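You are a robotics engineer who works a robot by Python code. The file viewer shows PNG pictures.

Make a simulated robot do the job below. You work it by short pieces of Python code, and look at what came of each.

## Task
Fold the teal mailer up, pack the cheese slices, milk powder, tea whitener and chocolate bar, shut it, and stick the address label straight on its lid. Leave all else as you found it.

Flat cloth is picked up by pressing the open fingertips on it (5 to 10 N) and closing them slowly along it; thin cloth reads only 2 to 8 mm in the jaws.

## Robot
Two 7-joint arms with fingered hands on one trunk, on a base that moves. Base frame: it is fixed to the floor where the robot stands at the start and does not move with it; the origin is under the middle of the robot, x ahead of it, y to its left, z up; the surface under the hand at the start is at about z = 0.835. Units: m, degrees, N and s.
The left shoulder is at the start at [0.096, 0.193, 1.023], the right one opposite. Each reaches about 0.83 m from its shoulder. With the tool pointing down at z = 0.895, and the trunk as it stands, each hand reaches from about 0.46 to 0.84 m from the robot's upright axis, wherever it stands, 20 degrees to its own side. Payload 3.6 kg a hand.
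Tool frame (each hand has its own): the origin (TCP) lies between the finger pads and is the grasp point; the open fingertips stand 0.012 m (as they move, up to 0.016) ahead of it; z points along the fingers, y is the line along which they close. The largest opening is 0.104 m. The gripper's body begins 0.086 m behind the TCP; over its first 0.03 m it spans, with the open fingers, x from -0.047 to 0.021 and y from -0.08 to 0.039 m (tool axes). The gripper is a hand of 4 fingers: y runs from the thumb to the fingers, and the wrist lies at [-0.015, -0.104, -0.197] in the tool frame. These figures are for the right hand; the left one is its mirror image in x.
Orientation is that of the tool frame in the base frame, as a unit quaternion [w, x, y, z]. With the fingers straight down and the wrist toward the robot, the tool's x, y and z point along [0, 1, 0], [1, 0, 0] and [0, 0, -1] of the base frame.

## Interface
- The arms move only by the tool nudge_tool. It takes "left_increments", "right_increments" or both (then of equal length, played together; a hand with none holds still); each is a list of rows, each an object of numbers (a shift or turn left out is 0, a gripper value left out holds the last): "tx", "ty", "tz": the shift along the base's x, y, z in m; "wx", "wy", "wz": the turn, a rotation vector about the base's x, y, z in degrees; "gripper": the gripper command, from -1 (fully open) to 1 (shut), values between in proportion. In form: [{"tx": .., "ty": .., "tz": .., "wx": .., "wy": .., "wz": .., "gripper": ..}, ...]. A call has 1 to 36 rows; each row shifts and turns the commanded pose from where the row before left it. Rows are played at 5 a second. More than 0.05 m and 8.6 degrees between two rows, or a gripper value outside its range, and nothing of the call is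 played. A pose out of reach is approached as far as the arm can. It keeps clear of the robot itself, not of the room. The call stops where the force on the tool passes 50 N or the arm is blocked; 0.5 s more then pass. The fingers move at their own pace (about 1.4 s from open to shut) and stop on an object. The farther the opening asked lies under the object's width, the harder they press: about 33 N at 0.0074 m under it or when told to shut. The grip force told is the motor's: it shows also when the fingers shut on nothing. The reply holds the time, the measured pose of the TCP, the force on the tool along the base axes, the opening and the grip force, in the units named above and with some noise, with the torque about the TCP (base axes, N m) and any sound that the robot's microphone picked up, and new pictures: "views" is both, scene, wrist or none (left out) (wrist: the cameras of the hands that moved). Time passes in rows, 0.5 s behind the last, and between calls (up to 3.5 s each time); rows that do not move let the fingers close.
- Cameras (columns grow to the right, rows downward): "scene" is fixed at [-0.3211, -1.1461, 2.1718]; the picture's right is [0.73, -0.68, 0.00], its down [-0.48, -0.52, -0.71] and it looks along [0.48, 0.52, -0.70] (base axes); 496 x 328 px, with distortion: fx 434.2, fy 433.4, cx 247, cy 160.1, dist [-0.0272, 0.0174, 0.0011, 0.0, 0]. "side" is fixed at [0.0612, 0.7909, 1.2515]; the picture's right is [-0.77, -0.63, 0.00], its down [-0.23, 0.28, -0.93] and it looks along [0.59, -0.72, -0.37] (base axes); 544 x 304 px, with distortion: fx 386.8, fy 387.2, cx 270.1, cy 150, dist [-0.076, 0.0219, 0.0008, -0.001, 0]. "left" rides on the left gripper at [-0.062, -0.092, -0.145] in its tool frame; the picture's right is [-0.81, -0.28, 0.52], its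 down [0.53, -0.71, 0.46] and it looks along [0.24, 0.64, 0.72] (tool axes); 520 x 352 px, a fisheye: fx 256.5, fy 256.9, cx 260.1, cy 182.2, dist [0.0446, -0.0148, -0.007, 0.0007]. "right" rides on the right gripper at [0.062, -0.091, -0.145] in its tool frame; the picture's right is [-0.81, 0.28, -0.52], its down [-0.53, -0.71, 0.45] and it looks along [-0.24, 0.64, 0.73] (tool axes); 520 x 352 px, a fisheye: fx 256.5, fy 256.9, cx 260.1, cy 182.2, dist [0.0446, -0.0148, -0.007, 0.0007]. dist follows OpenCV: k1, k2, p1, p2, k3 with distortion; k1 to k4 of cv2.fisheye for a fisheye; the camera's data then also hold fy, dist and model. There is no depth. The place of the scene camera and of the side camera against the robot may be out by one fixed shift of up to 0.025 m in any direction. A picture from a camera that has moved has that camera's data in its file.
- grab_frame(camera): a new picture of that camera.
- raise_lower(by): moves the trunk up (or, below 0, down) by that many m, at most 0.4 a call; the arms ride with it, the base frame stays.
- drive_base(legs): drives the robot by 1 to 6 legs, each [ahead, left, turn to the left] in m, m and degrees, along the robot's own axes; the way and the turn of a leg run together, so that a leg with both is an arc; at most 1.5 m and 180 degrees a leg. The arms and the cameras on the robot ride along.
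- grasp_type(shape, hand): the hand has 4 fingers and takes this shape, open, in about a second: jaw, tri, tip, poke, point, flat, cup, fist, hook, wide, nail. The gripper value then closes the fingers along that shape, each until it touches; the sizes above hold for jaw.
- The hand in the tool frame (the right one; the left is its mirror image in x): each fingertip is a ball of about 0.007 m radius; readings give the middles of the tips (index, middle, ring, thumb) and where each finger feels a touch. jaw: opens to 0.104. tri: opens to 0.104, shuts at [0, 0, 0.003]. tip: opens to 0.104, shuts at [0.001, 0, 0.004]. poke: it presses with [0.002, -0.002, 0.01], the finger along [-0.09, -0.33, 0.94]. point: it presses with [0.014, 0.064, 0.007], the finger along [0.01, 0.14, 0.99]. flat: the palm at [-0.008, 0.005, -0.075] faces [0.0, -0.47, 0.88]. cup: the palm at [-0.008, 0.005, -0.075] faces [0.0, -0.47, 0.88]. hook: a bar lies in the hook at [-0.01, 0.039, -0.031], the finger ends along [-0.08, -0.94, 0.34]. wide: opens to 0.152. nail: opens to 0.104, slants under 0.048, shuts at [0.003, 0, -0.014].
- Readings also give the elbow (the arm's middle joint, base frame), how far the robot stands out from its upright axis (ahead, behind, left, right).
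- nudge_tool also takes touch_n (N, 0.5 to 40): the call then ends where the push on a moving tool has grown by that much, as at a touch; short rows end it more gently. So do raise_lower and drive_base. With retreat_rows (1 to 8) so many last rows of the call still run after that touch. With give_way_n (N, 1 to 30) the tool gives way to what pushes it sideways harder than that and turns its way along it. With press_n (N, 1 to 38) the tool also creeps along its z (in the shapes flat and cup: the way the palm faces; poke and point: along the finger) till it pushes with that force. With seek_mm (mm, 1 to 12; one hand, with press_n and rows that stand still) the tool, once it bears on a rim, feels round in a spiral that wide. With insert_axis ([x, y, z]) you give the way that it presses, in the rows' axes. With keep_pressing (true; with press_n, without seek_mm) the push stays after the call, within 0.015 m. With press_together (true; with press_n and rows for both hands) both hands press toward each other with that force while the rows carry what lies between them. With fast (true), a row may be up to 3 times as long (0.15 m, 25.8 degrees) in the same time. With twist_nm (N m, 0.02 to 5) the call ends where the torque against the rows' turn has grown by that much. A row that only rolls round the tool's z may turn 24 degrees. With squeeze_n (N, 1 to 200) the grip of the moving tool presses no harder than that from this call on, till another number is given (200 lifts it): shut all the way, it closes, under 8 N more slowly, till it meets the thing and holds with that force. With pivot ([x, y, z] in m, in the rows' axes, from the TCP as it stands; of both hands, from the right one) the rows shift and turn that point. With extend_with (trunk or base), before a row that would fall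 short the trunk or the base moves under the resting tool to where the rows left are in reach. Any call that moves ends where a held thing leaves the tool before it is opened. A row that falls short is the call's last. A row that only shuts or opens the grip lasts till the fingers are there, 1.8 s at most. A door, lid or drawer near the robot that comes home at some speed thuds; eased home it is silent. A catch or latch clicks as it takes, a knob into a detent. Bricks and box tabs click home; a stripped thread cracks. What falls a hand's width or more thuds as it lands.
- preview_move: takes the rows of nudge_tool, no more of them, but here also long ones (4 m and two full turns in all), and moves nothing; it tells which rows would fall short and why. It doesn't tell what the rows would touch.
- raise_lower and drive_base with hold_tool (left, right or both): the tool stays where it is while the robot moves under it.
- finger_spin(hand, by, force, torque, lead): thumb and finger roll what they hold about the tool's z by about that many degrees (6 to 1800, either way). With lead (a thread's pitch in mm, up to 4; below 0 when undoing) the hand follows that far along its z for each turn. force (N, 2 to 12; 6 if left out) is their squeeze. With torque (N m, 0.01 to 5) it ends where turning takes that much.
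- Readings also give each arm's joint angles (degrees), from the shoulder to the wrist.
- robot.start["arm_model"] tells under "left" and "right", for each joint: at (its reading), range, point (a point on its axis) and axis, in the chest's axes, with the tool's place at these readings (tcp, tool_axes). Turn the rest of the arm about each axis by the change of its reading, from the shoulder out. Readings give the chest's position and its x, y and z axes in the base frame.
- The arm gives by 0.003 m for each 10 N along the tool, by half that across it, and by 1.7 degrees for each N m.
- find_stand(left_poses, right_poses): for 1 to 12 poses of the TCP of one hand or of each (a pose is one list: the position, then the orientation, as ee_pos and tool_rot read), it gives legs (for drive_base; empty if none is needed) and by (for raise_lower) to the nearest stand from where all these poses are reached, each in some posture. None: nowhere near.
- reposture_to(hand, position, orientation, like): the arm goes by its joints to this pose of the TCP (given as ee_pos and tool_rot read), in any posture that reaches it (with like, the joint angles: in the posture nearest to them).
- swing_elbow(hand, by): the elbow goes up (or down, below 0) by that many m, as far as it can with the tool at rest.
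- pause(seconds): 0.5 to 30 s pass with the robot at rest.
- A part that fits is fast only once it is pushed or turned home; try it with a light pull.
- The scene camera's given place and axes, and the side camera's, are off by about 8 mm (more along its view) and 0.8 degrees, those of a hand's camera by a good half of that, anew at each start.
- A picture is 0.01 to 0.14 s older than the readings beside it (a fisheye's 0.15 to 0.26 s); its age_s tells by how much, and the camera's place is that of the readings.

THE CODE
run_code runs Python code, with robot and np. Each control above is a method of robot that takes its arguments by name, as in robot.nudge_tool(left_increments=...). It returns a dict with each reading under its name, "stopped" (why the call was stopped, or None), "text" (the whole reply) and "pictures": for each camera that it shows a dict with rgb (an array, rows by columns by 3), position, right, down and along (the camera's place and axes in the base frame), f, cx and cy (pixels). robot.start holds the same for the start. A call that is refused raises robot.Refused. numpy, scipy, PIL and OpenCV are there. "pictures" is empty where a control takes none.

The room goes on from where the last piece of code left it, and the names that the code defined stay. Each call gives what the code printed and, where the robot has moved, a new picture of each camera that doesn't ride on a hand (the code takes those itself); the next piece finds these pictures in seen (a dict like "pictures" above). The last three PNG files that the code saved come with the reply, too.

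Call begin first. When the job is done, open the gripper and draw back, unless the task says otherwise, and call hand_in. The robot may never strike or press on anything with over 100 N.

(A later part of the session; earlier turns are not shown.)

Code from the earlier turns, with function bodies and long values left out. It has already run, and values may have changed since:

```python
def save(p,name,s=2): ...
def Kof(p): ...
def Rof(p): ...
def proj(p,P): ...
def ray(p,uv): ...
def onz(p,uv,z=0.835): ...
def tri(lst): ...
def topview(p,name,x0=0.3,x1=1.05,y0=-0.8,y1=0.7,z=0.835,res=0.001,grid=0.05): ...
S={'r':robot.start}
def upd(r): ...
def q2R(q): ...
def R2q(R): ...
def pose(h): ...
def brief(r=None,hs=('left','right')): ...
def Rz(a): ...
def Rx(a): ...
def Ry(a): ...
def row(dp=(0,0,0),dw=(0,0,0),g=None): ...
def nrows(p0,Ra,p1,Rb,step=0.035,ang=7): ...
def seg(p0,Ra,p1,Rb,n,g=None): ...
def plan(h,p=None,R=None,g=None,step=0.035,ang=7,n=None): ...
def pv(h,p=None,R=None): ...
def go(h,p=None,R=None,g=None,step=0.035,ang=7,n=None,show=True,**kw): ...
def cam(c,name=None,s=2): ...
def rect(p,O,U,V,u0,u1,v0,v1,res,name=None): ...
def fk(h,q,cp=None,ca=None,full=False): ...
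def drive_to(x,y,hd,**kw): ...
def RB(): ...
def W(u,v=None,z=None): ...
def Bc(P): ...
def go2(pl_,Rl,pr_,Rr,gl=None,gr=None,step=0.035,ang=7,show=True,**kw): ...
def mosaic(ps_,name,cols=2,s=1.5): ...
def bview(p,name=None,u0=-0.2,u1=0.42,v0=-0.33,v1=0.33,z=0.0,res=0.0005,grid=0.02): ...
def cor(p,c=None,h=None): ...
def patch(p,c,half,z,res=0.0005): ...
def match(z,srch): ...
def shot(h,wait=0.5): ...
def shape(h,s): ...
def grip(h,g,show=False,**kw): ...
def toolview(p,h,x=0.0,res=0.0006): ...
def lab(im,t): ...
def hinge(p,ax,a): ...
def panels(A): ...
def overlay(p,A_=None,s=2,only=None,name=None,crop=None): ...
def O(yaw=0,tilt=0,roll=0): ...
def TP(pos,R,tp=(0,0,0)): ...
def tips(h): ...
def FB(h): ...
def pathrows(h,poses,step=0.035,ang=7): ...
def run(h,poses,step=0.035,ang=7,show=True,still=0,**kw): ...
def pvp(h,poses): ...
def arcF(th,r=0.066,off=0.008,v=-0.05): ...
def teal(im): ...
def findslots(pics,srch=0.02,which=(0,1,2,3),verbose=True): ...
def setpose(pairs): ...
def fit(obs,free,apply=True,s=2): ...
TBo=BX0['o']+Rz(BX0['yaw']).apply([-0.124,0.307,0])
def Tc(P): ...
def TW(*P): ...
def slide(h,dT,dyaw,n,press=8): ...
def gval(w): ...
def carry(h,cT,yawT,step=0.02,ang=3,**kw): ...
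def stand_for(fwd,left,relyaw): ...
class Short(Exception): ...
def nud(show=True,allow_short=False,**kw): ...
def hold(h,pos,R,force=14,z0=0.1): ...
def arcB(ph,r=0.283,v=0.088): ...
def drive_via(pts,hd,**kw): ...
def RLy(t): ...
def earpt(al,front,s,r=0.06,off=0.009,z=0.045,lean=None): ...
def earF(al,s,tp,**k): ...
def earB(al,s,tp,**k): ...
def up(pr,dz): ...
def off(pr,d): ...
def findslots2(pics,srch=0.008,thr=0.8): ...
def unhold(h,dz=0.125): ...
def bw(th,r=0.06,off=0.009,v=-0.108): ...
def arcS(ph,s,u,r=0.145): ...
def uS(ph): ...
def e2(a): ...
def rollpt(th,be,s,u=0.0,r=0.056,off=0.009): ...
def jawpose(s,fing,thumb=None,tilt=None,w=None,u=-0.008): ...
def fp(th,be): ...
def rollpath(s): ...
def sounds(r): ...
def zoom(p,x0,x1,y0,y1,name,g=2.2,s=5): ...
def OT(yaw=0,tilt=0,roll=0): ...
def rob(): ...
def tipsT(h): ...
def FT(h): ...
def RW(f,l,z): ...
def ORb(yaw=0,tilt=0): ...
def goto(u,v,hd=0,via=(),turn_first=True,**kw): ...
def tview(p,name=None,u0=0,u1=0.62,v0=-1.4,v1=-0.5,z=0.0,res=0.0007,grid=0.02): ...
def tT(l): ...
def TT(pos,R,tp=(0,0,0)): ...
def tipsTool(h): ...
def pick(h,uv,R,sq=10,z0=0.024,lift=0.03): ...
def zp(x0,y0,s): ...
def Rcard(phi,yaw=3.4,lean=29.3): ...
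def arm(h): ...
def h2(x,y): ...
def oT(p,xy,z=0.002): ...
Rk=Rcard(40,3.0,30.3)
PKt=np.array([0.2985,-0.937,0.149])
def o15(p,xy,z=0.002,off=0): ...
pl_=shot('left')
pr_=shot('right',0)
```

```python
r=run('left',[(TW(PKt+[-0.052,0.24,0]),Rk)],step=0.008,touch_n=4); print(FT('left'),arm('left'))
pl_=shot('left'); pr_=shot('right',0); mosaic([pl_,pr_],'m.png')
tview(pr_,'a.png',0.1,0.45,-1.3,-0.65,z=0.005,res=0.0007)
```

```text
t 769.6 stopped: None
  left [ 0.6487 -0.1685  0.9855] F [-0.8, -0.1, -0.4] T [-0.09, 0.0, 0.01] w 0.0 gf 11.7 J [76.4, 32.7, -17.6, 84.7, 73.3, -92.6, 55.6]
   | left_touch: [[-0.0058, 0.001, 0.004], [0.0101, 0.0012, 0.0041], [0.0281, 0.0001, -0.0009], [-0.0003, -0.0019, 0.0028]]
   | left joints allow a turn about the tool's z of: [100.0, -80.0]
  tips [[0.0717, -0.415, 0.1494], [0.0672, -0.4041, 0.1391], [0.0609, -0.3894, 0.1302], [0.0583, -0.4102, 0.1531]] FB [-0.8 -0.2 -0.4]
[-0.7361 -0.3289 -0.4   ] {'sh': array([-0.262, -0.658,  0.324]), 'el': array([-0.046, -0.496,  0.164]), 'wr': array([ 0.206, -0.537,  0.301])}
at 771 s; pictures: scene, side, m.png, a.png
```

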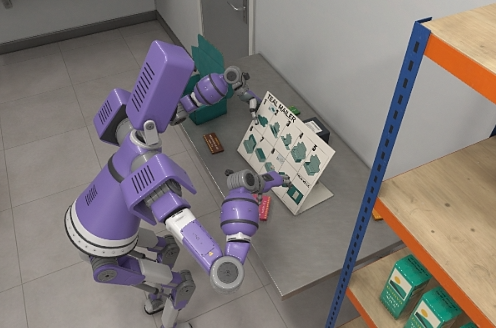

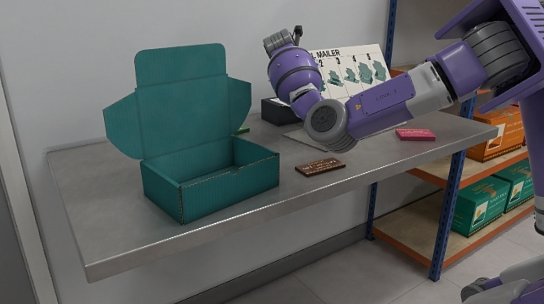

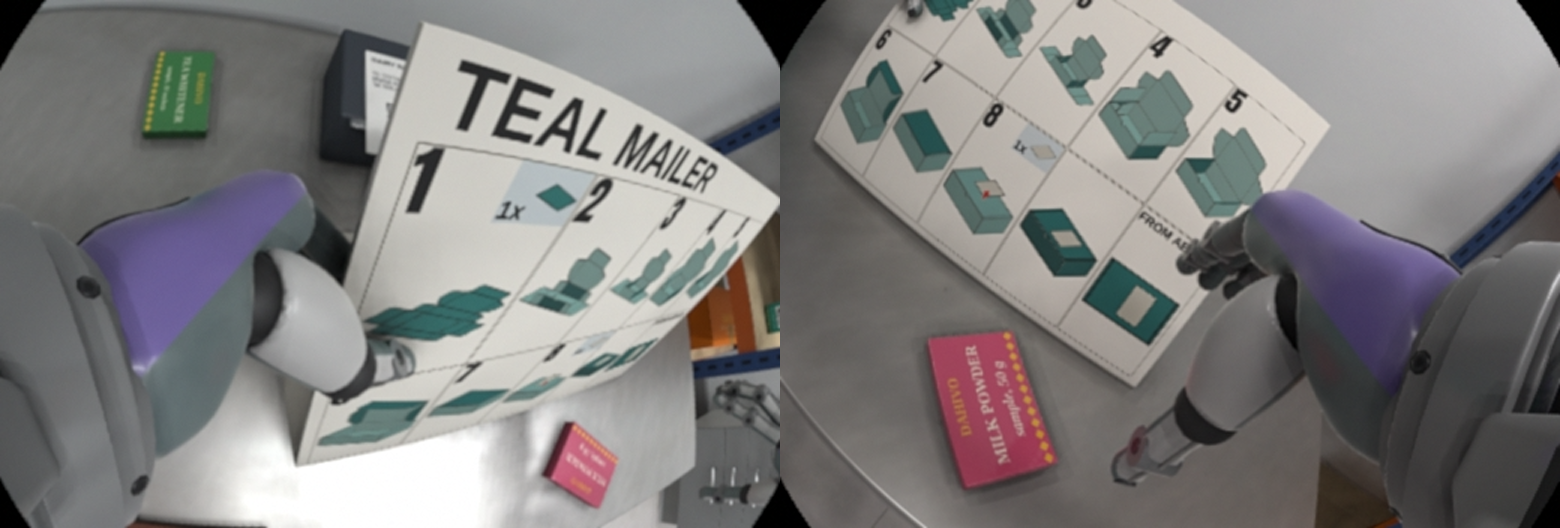

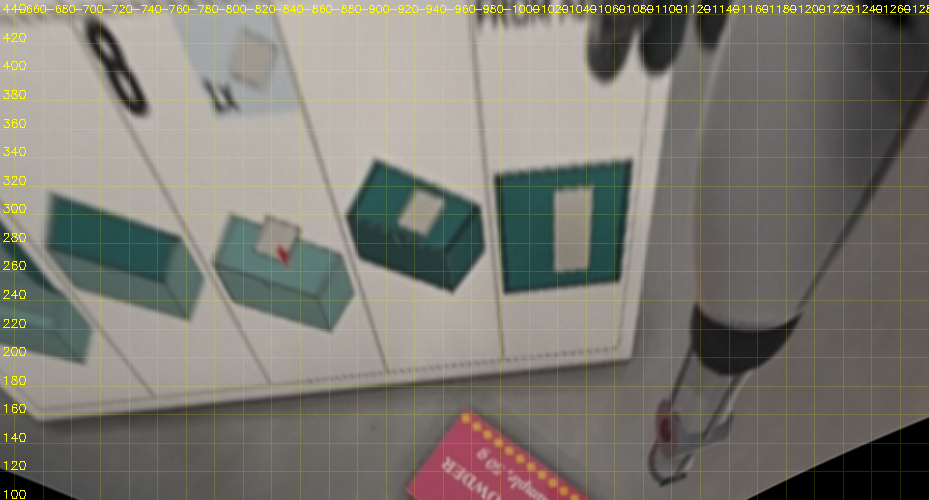

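```python
grip('left',gval(0.05))
PK2=PKt+[-0.052,0.24,0]
run('left',[(TW(PK2+[0.005,0.055,0.02]),Rk)],step=0.015,touch_n=3,show=False)
run('left',[(TW(0.16,-0.625,0.19),Rk),(TW(0.10,-0.64,0.17),OT(-15,0),-1)],step=0.025)
print(arm('left'))
Rr=OT(-10,0)
ps=[(TW(0.16,-1.18,0.14),OT(0,5)),(TW(0.36,-1.215,0.11),Rr)]
if pvp('right',ps):
    run('right',ps[:1]); print(arm('right'))
    run('right',ps[1:],touch_n=5,step=0.02); print(arm('right'))
pl_=shot('left'); pr_=shot('right',0); mosaic([pl_,pr_],'m.png')
```

```text
t 781.0 stopped: None
  left [ 0.5247 -0.075   1.0054] F [-0.3, -0.4, 1.2] T [0.02, 0.0, 0.0] w 0.099 gf 0.0 J [66.4, 55.2, -17.0, 137.4, 61.6, -99.0, 37.1]
   | left joints allow a turn about the tool's z of: [220.0, -120.0]
  tips [[-0.0191, -0.3646, 0.1682], [-0.0127, -0.3484, 0.1667], [-0.0058, -0.3331, 0.17], [-0.126, -0.3133, 0.1689]] FB [-0.2 -0.4  1.2]
{'sh': array([-0.262, -0.658,  0.324]), 'el': array([-0.128, -0.406,  0.194]), 'wr': array([ 0.002, -0.6  ,  0.366])}
right every row is in reach
t 782.6 stopped: None
  right [ 0.4244 -0.6076  0.9764] F [0.4, 0.7, -0.7] T [0.03, 0.02, 0.0] w 0.0959 gf 0.1 J [55.2, 78.3, -19.5, 123.7, 59.2, -68.7, 39.9]
   | right joints allow a turn about the tool's z of: [130.0, -200.0]
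  tips [[-0.0262, -0.8791, 0.1446], [-0.0286, -0.8951, 0.1419], [-0.0317, -0.9111, 0.146], [-0.1441, -0.8696, 0.1361]] FB [ 0.3  0.8 -0.7]
{'sh': array([-0.26 , -1.043,  0.324]), 'el': array([-0.202, -1.347,  0.271]), 'wr': array([ 0.038, -1.196,  0.328])}
t 791.4 stopped: None
  right [ 0.6076 -0.6994  0.9426] F [-0.3, 0.3, -0.5] T [0.02, -0.02, -0.01] w 0.0959 gf 0.0 J [91.1, 38.8, -35.6, 63.4, 41.3, -73.7, 17.5]
   | right joints allow a turn about the tool's z of: [70.0, -40.0]
  tips [[0.168, -0.9516, 0.1057], [0.1624, -0.9669, 0.1031], [0.1568, -0.982, 0.1075], [0.0534, -0.9207, 0.1072]] FB [-0.3  0.2 -0.5]
{'sh': array([-0.26 , -1.043,  0.324]), 'el': array([-0.024, -1.225,  0.227]), 'wr': array([ 0.254, -1.21 ,  0.305])}
at 793 s; pictures: scene, side, m.png
```

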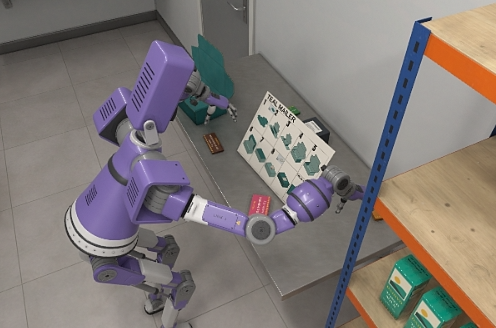

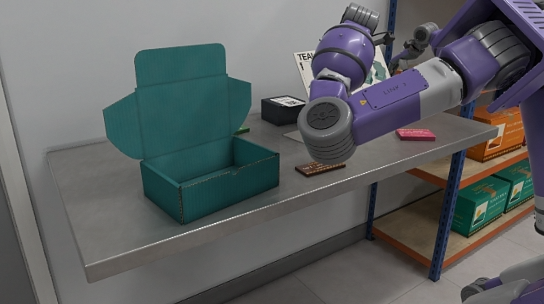

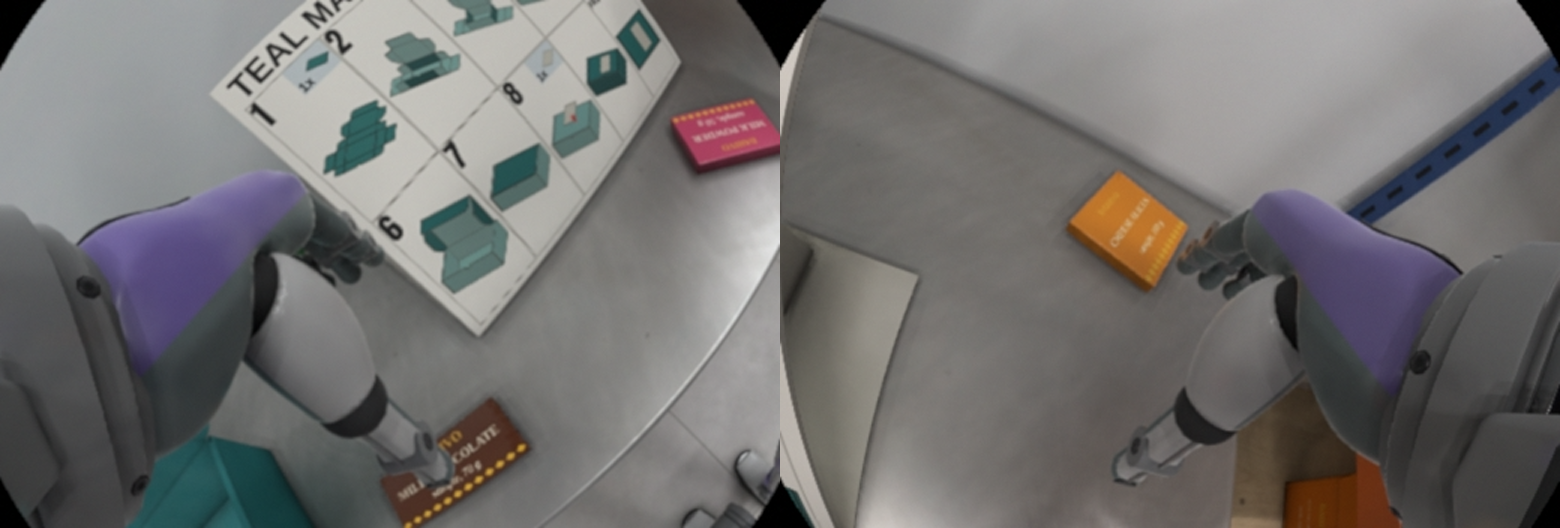

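```python
PC1=pr_
goto(-0.31,-0.93,15,hold_tool='right'); print(arm('right'),Tc(pose('right')[0]),Tc(pose('left')[0]))
Rr=OT(-16,0)
ps=[(TW(0.44,-1.215,0.075),Rr)]
if pvp('right',ps): run('right',ps,touch_n=5,step=0.02); print(arm('right'))
pr_=shot('right'); PC2=pr_; save(pr_,'a.png')
tview(pr_,'b.png',0.4,0.65,-1.35,-1.08,z=0.018,res=0.0003)
tview(PC1,'c.png',0.4,0.65,-1.35,-1.08,z=0.018,res=0.0003)
```

```text
[0.0459, -0.2241, -2.0] None box coords [-0.5206 -0.5585  0.0004]
rob [-0.3142 -0.9235 14.95  ] [0.642, 0.26, 0.522, 0.534]
{'sh': array([-0.193, -1.096,  0.323]), 'el': array([-0.001, -1.322,  0.222]), 'wr': array([ 0.253, -1.211,  0.305])} [ 0.3589 -1.215   0.1093] [ 0.0533 -0.6148  0.1708]
right every row is in reach
t 804.5 stopped: None
  right [ 0.683  -0.7222  0.908 ] F [0.5, -0.7, 0.0] T [0.02, -0.03, 0.02] w 0.0959 gf 0.1 J [84.0, 46.3, -31.8, 63.5, 35.4, -72.9, 31.1]
   | right joints allow a turn about the tool's z of: [60.0, -50.0]
  tips [[0.2445, -0.9677, 0.0707], [0.2375, -0.9824, 0.068], [0.2305, -0.997, 0.0722], [0.1335, -0.9259, 0.0731]] FB [ 0.6 -0.6  0. ]
{'sh': array([-0.192, -1.095,  0.324]), 'el': array([ 0.056, -1.251,  0.215]), 'wr': array([ 0.336, -1.2  ,  0.272])}
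at 806 s; pictures: scene, side, a.png, b.png, c.png
```

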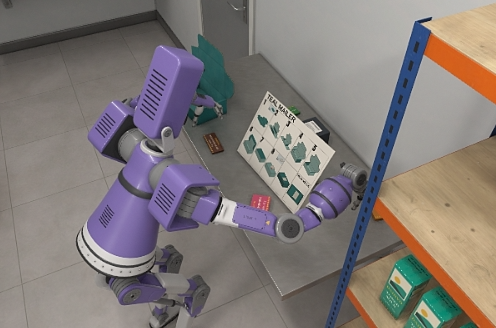

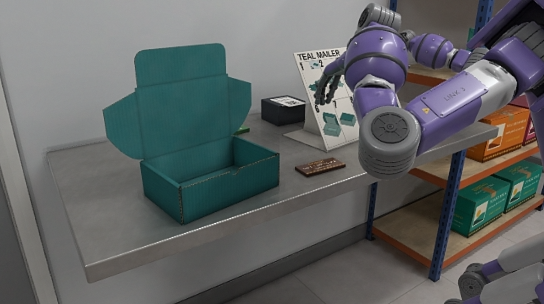

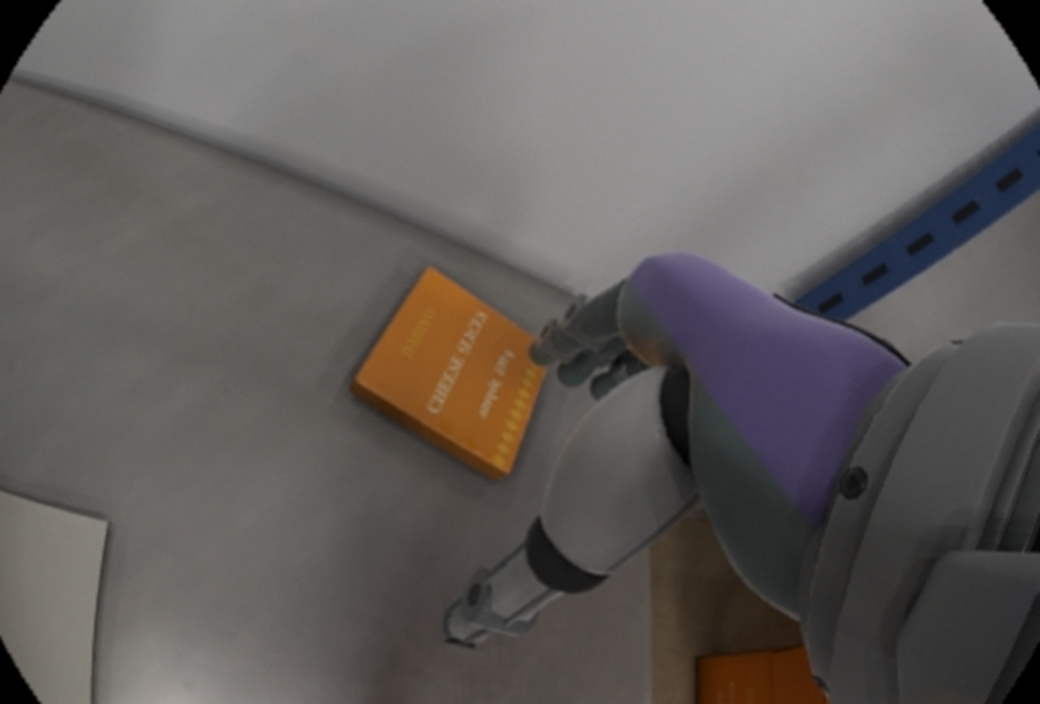

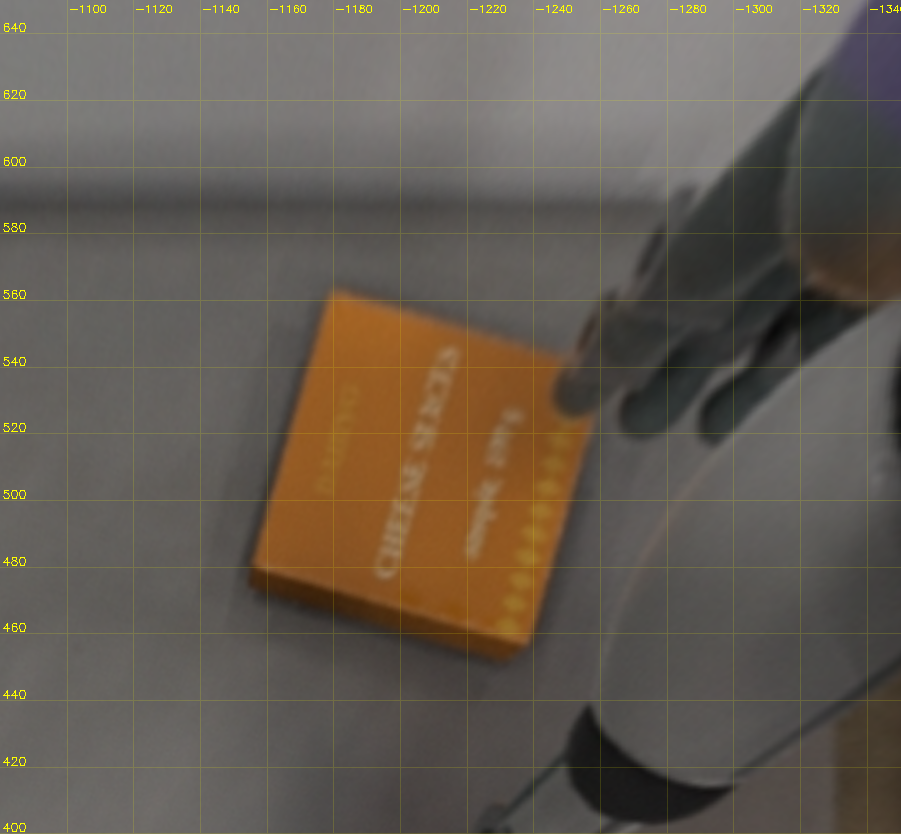

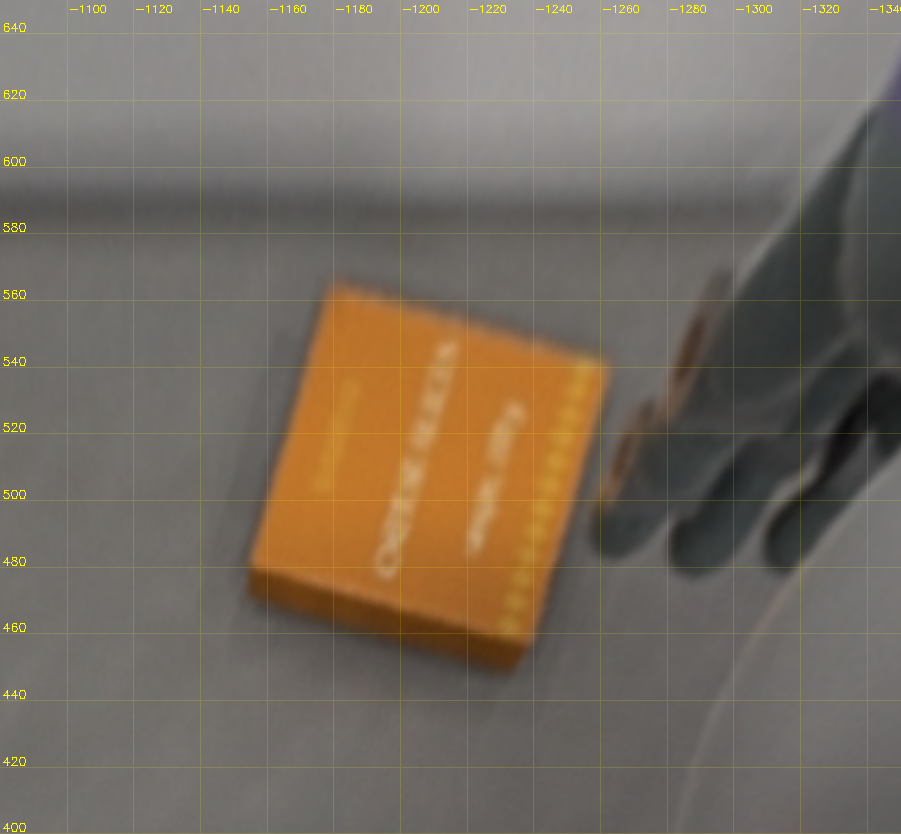

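```python
goto(-0.285,-0.99,28,hold_tool='right'); print(arm('right'),Tc(pose('right')[0]),Tc(pose('left')[0]))
Rr=OT(-15.8,0); CZ=(0.5104,-1.2095)
ps=[(TW(CZ[0],CZ[1],0.045),Rr),(TW(CZ[0],CZ[1],0.012),Rr)]
if pvp('right',ps):
    run('right',[(ps[0][0],Rr,-1)],touch_n=4,step=0.015); print(arm('right'),tipsT('right'))
pr_=shot('right'); save(pr_,'a.png')
tview(pr_,'b.png',0.4,0.65,-1.35,-1.08,z=0.018,res=0.0003)
```

```text
[0.0551, -0.2975, 11.1] None box coords [-0.4999 -0.6296  0.0004]
rob [-0.284 -0.991 28.05 ] [0.594, 0.26, 0.521, 0.61]
{'sh': array([-0.131, -1.129,  0.323]), 'el': array([ 0.084, -1.336,  0.228]), 'wr': array([ 0.336, -1.2  ,  0.27 ])} [ 0.4401 -1.2131  0.0746] [-0.0022 -0.6054  0.171 ]
right every row is in reach
t 816.4 stopped: None
  right [ 0.7512 -0.7383  0.8792] F [-0.1, 0.5, 0.0] T [0.01, -0.03, -0.01] w 0.0959 gf 0.1 J [77.1, 53.5, -27.9, 60.5, 34.9, -69.0, 37.3]
   | right joints allow a turn about the tool's z of: [50.0, -50.0]
  tips [[0.3143, -0.973, 0.0421], [0.3073, -0.9876, 0.0394], [0.3002, -1.0022, 0.0436], [0.2034, -0.9309, 0.0441]] FB [-0.2  0.5  0. ]
{'sh': array([-0.131, -1.129,  0.323]), 'el': array([ 0.128, -1.266,  0.212]), 'wr': array([ 0.407, -1.195,  0.242])} [[ 0.5694 -1.2203  0.0421]
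 [ 0.5644 -1.2357  0.0394]
 [ 0.5594 -1.2512  0.0436]
 [ 0.4538 -1.1937  0.0441]]
at 817 s; pictures: scene, side, a.png, b.png
```

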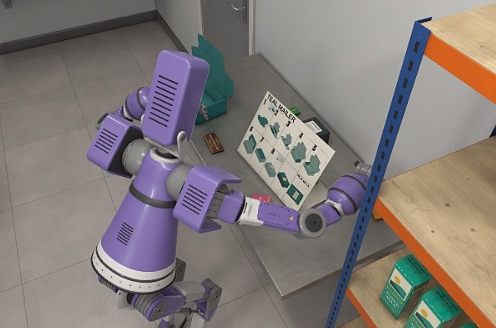

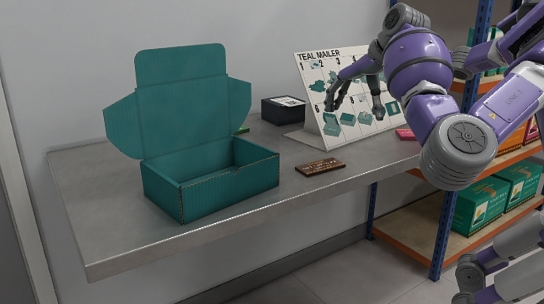

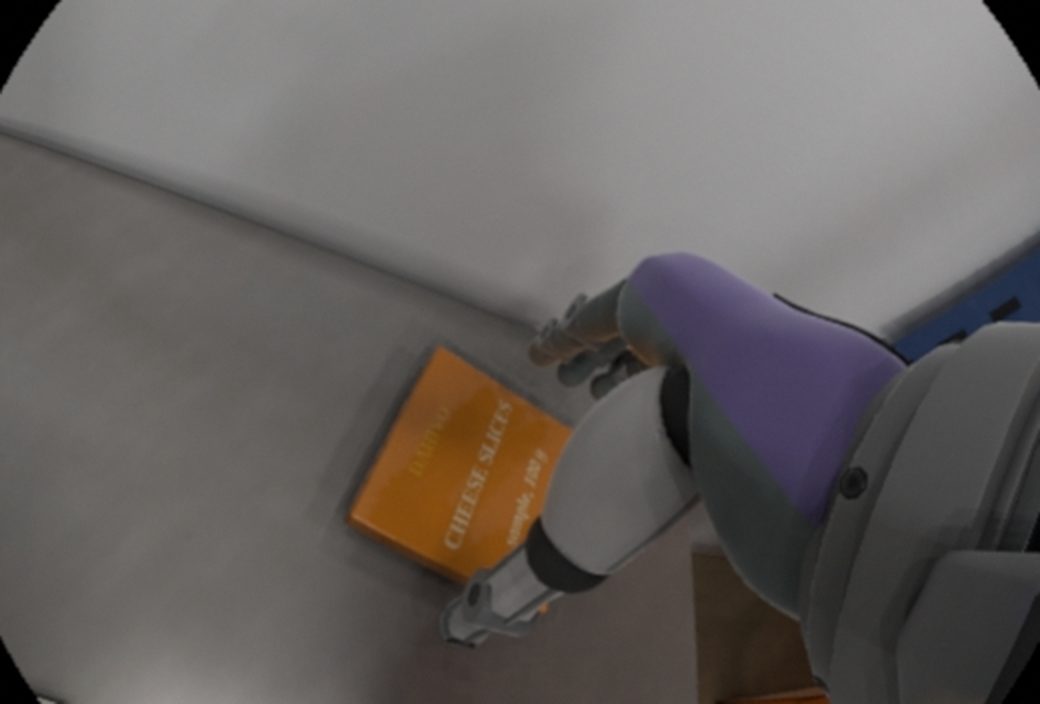

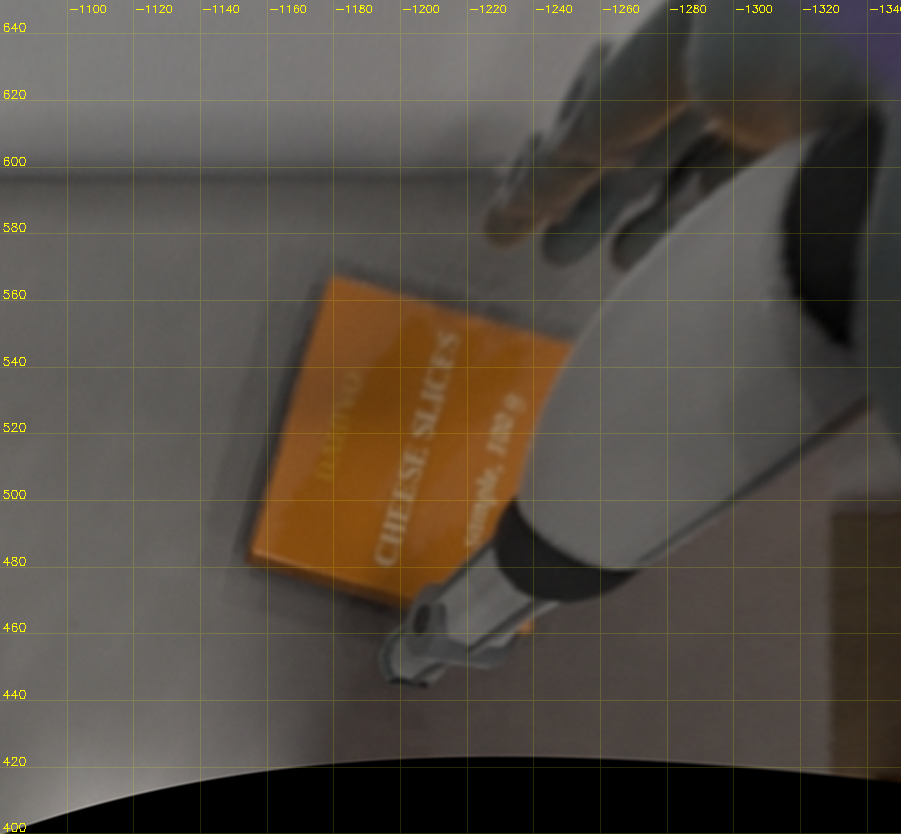

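```python
pick('right',(0.5145,-1.206),Rr,sq=14,z0=0.03,lift=0.04)
pr_=shot('right'); save(pr_,'a.png')
```

```text
STOP stopped in row 12 (right hand): the force on the tool changed by as much as was asked; the commanded pose now lies on the row's line, as far along as the tool got
touch stopped in row 12 (right hand): the force on the tool changed by as much as was asked; the commanded pose now lies on the row's line, as far along as the tool got [ 0.5155 -1.205   0.011 ] [0.0085 0.006  0.0103 0.0104] [0.9 1.1 0.9] [None, [-0.0072, 0.0625, 0.0119], None, None]
w 0.0838 gf 14.3 [-0.4 -0.2 -0.5] [[0.5662699759672449, -1.214044825637093, 0.007804294061489302], [0.5615397318775505, -1.2303727890533271, 0.008010210379522762], [0.5559677740206608, -1.246019989730898, 0.012314672784617063], [0.4661117585705079, -1.191172786903475, 0.008051947197688756]]
t 827.4 stopped: None
  right [ 0.7566 -0.736   0.8865] F [0.6, -0.1, -1.3] T [-0.03, 0.01, 0.01] w 0.085 gf 14.2 J [79.0, 52.4, -27.6, 59.2, 33.6, -70.1, 36.2]
   | right_touch: [[0.0061, 0.0469, -0.0009], [-0.0109, 0.0475, 0.0036], [-0.0281, 0.0469, -0.0003], [0.0002, -0.0427, 0.0011]]
   | right joints allow a turn about the tool's z of: [50.0, -50.0]
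at 828 s; pictures: scene, side, a.png
```

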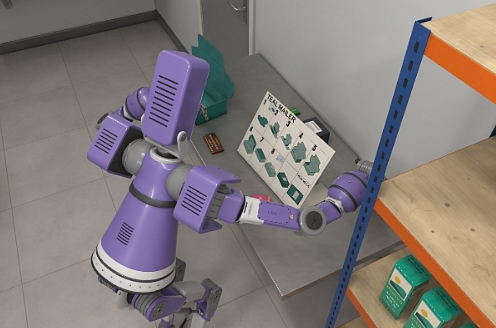

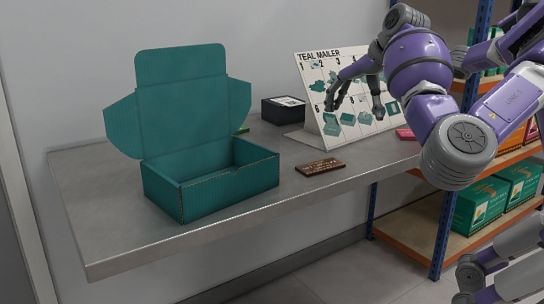

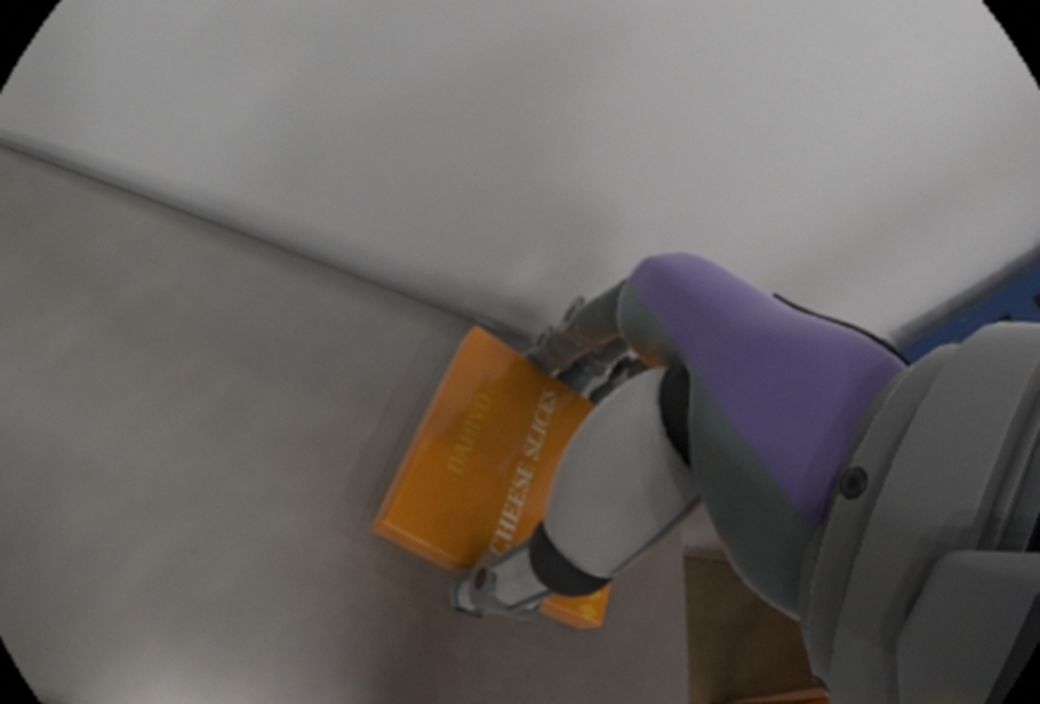

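```python
run('right',[(TW(0.44,-1.215,0.055),Rr)],step=0.015,show=False); print(arm('right'))
goto(-0.31,-0.93,28,hold_tool='right'); goto(-0.31,-0.93,15,hold_tool='right'); print(arm('right'),S['right_grip_width'])
run('right',[(TW(0.33,-1.215,0.06),OT(-10,0))],step=0.015,show=False); print(arm('right'))
goto(-0.33,-0.85,15,hold_tool='right'); print(Tc(pose('left')[0]),arm('left'),arm('right'))
```

```text
{'sh': array([-0.131, -1.129,  0.323]), 'el': array([ 0.08 , -1.335,  0.217]), 'wr': array([ 0.334, -1.2  ,  0.252])}
[0.0457, -0.2326, 11.1] None box coords [-0.5194 -0.567   0.0004]
rob [-0.3119 -0.9317 28.05  ] [0.584, 0.26, 0.522, 0.677]
[0.048, -0.2297, -1.9] None box coords [-0.5176 -0.5637  0.0004]
rob [-0.3106 -0.9282 15.05  ] [0.715, 0.26, 0.522, 0.536]
{'sh': array([-0.191, -1.097,  0.324]), 'el': array([ 0.055, -1.249,  0.202]), 'wr': array([ 0.335, -1.2  ,  0.253])} 0.085
{'sh': array([-0.192, -1.096,  0.322]), 'el': array([-0.031, -1.336,  0.2  ]), 'wr': array([ 0.225, -1.211,  0.255])}
[0.0484, -0.1495, -1.6] None box coords [-0.53   -0.4845  0.0004]
rob [-0.3336 -0.8514 15.35  ] [0.611, 0.26, 0.521, 0.587]
[ 0.033  -0.5384  0.17  ] {'sh': array([-0.311, -0.648,  0.325]), 'el': array([-0.246, -0.37 ,  0.195]), 'wr': array([-0.071, -0.522,  0.368])} {'sh': array([-0.21 , -1.019,  0.325]), 'el': array([-0.054, -1.269,  0.218]), 'wr': array([ 0.227, -1.214,  0.259])}
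at 839 s; pictures: scene, side
```

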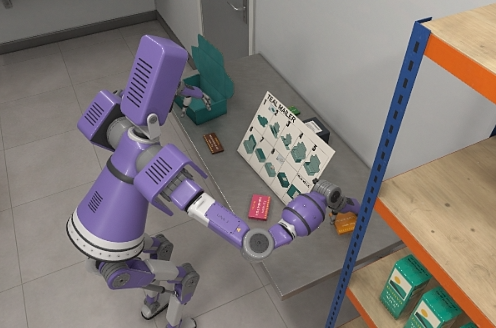

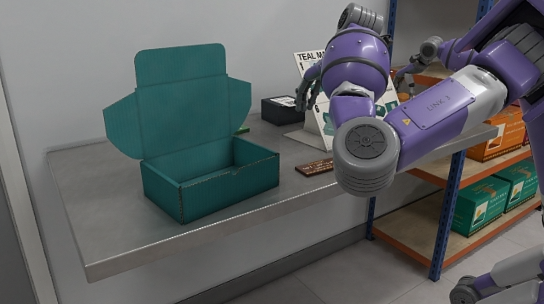

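```python
goto(-0.333,-0.851,0,hold_tool='right')
ps=[(TW(0.12,-1.19,0.07),OT(0,0)),(TW(0.11,-1.10,0.10),OT(10,0))]
if pvp('right',ps): run('right',ps,step=0.02,ang=4); print(arm('right'))
run('left',[(TW(0.15,-0.62,0.19),Rk,gval(0.06)),(TW(PK2+[0.0,0.075,0.03]),Rk)],step=0.025); print(arm('left'))
pl_=shot('left'); pr_=shot('right',0); save(pl_,'a.png'); save(pr_,'b.png')
```

```text
[0.0515, -0.1488, -17.2] None box coords [-0.527  -0.4833  0.0004]
rob [-0.3308 -0.8498 -0.25  ] [0.735, 0.26, 0.521, 0.461]
right every row is in reach
t 846.3 stopped: None
  right [ 0.4017 -0.5169  0.9356] F [-0.7, -0.1, -1.2] T [0.04, 0.0, 0.0] w 0.0827 gf 14.0 J [49.5, 66.1, -17.0, 134.6, 54.0, -80.1, 37.8]
   | right_touch: [[0.0057, 0.0474, 0.0003], [-0.0113, 0.0468, 0.0045], [-0.0276, 0.047, 0.0012], [0.0001, -0.0428, 0.0011]]
   | right joints allow a turn about the tool's z of: [110.0, -220.0]
  tips [[-0.0715, -0.7835, 0.0967], [-0.07, -0.8005, 0.097], [-0.0692, -0.8174, 0.1002], [-0.1717, -0.7923, 0.0978]] FB [-0.7 -0.2 -1.2]
{'sh': array([-0.258, -1.042,  0.325]), 'el': array([-0.186, -1.324,  0.209]), 'wr': array([ 0.012, -1.132,  0.298])}
t 849.6 stopped: None
  left [ 0.6699 -0.1003  1.0139] F [0.1, -0.1, 0.2] T [0.0, -0.04, 0.02] w 0.0599 gf 0.1 J [80.0, 39.7, -14.8, 78.3, 79.2, -97.0, 49.1]
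   | right_touch: [[0.0066, 0.047, 0.0001], [-0.0118, 0.0468, 0.0033], [-0.0277, 0.0467, 0.0013], [0.0004, -0.0425, 0.0011]]
   | left joints allow a turn about the tool's z of: [90.0, -80.0]
  tips [[0.1075, -0.3469, 0.1619], [0.1025, -0.3354, 0.1514], [0.0996, -0.3218, 0.1419], [0.0415, -0.3362, 0.1968]] FB [ 0.1 -0.1  0.2]
{'sh': array([-0.257, -0.657,  0.325]), 'el': array([-0.048, -0.464,  0.194]), 'wr': array([ 0.207, -0.464,  0.332])}
at 850 s; pictures: scene, side, a.png, b.png
```

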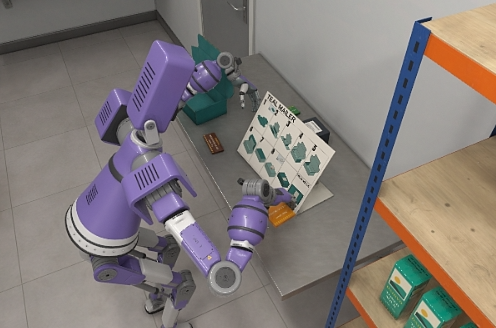

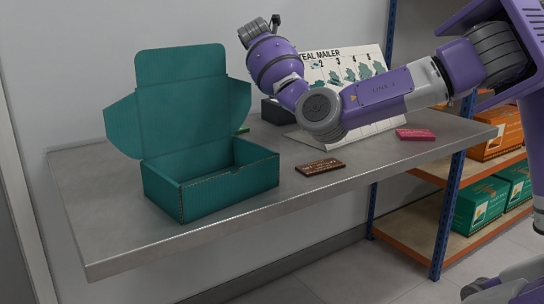

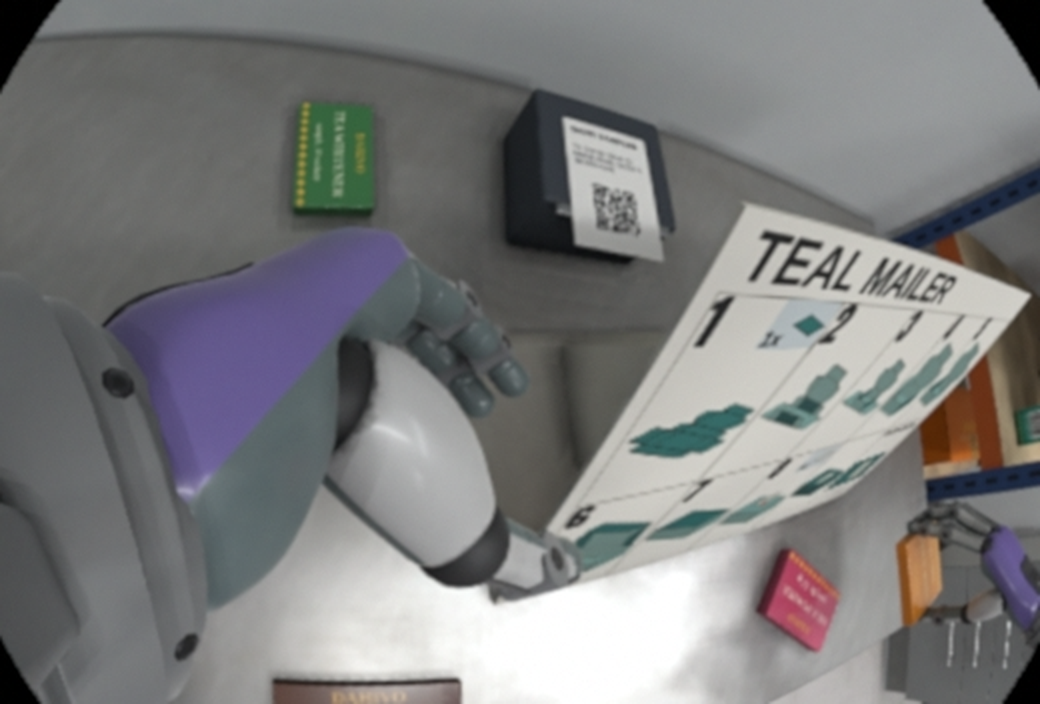

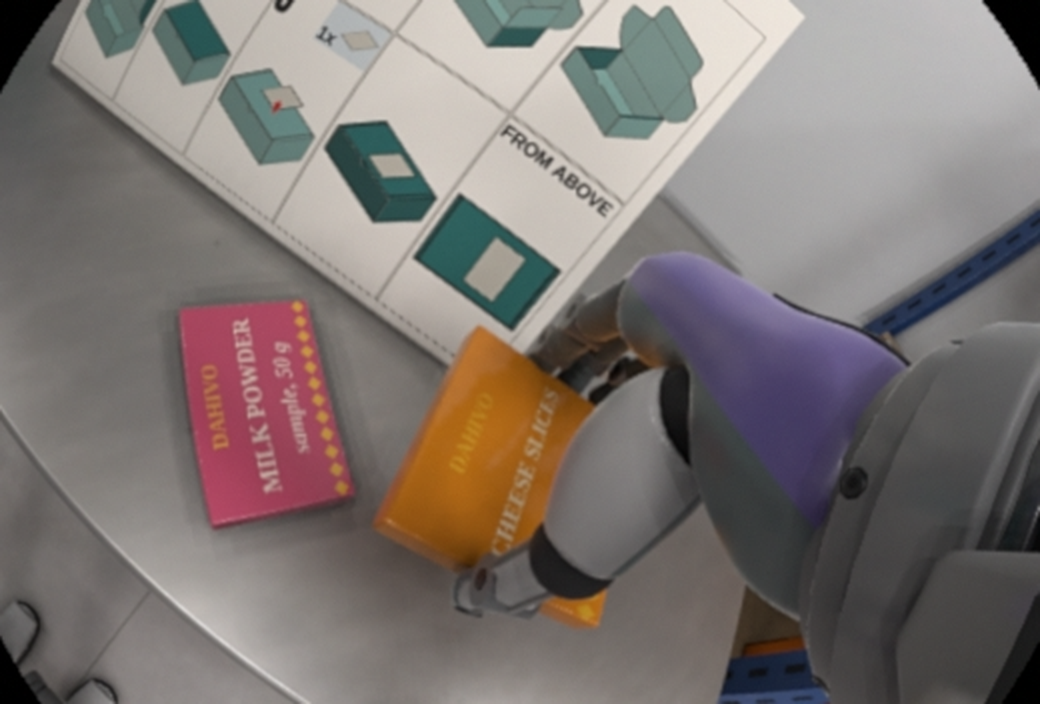

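```python
P_ABOVE=pr_; P_GREEN1=pl_
print('BL',oT(pr_,(52,63),0.005),'TL',oT(pl_,(746,204),0.263))
print('green',[oT(pl_,q,0.014) for q in[(300,102),(373,104),(374,208),(293,208)]])
print('pink',[oT(pr_,q,0.016) for q in[(179,308),(305,300),(353,496),(212,524)]])
run('left',[(TW(PK2+[0,0.04,0.01]),Rk)],step=0.015,show=False)
r=run('left',[(TW(PK2),Rk)],step=0.005,touch_n=2,show=False)
grip('left',gval(0.02),squeeze_n=20); r=grip('left',1,show=True)
r=run('left',[(TW(PKt+[-0.045,0.15,0]),Rk)],step=0.008,touch_n=5); print(FT('left'))
pl_=shot('left'); pr_=shot('right',0); mosaic([pl_,pr_],'m.png')
tview(pr_,'a.png',0.1,0.45,-1.35,-0.65,z=0.005,res=0.0007)
```

```text
BL [ 0.1557 -0.6753  0.005 ] TL [ 0.3062 -0.6611  0.263 ]
green [array([ 0.5284, -0.5155,  0.014 ]), array([ 0.5376, -0.5749,  0.014 ]), array([ 0.4361, -0.5857,  0.014 ]), array([ 0.4281, -0.5269,  0.014 ])]
pink [array([ 0.1029, -0.9344,  0.016 ]), array([ 0.1578, -0.9756,  0.016 ]), array([ 0.0918, -1.0631,  0.016 ]), array([ 0.0383, -1.0221,  0.016 ])]
t 855.6 stopped: None
  left [ 0.6489 -0.1699  0.9836] F [0.2, 0.5, 0.0] T [-0.01, -0.08, -0.07] w 0.0003 gf 20.5 J [75.9, 34.1, -18.1, 85.6, 74.4, -91.7, 56.2]
   | left_touch: [[-0.0058, -0.0016, 0.0046], [0.0108, -0.0017, 0.0039], [0.0277, -0.0017, 0.0021], [0.0003, -0.0032, 0.0032]]
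   | right_touch: [[0.0059, 0.0474, 0.0003], [-0.0106, 0.047, 0.004], [-0.0273, 0.0469, 0.001], [-0.0002, -0.0432, 0.0006]]
   | left joints allow a turn about the tool's z of: [100.0, -80.0]
t 859.6 stopped: None
  left [ 0.6289 -0.2577  0.9847] F [-0.1, 1.7, -0.2] T [-0.04, -0.09, 0.0] w 0.0003 gf 20.1 J [78.1, 25.4, -24.3, 88.4, 67.2, -88.9, 65.2]
   | left_touch: [[-0.0041, -0.0004, 0.0041], [0.0105, -0.0008, 0.0042], [0.0274, -0.0016, 0.0002], [0.0018, -0.0044, 0.003]]
   | right_touch: [[0.0062, 0.0468, -0.0005], [-0.0112, 0.0471, 0.0042], [-0.0278, 0.0471, 0.0014], [0.0002, -0.0427, 0.0015]]
   | left joints allow a turn about the tool's z of: [110.0, -90.0]
  tips [[0.0638, -0.5052, 0.1488], [0.0588, -0.4962, 0.1393], [0.054, -0.4815, 0.1309], [0.0506, -0.5005, 0.1523]] FB [-0.4  1.7 -0.2]
[-0.5913  1.597  -0.2   ]
at 860 s; pictures: scene, side, m.png, a.png
```

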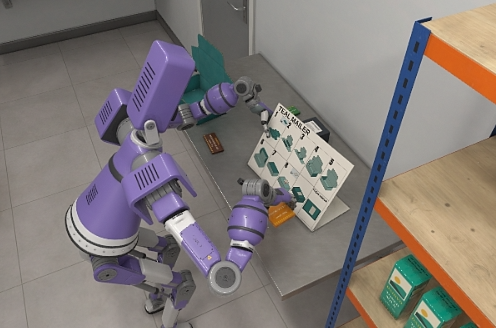

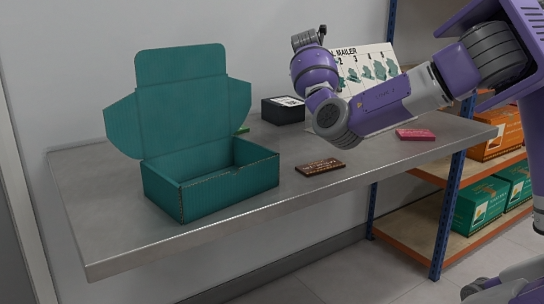

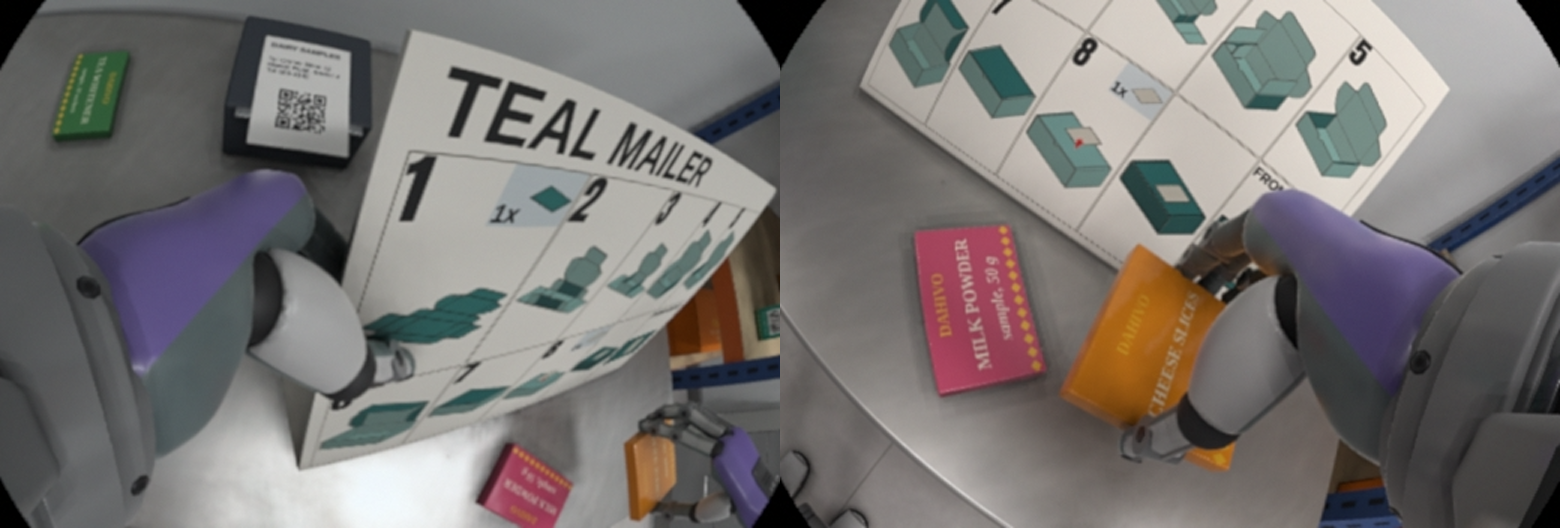

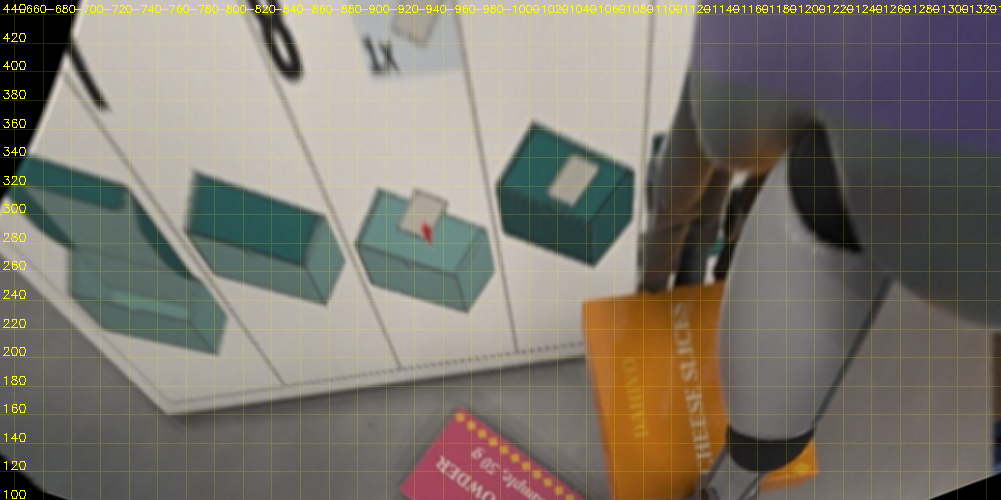

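```python
r=run('left',[(TW(PKt+[-0.021,0.07,0]),Rk)],step=0.008,touch_n=5,show=False); print(FT('left'))
pr_=shot('right'); tview(pr_,'a.png',0.1,0.45,-1.38,-0.7,z=0.005,res=0.0007)
r=run('left',[(TW(PKt+[-0.004,0.004,0]),Rk)],step=0.008,touch_n=5,show=False); print(FT('left'))
pl_=shot('left'); pr_=shot('right',0); mosaic([pl_,pr_],'m.png')
tview(pr_,'b.png',0.1,0.45,-1.38,-0.7,z=0.005,res=0.0007)
```

```text
[-0.4665  1.5305  1.6   ]
[-0.4619  0.4865  0.4   ]
at 869 s; pictures: scene, side, a.png, m.png, b.png
```

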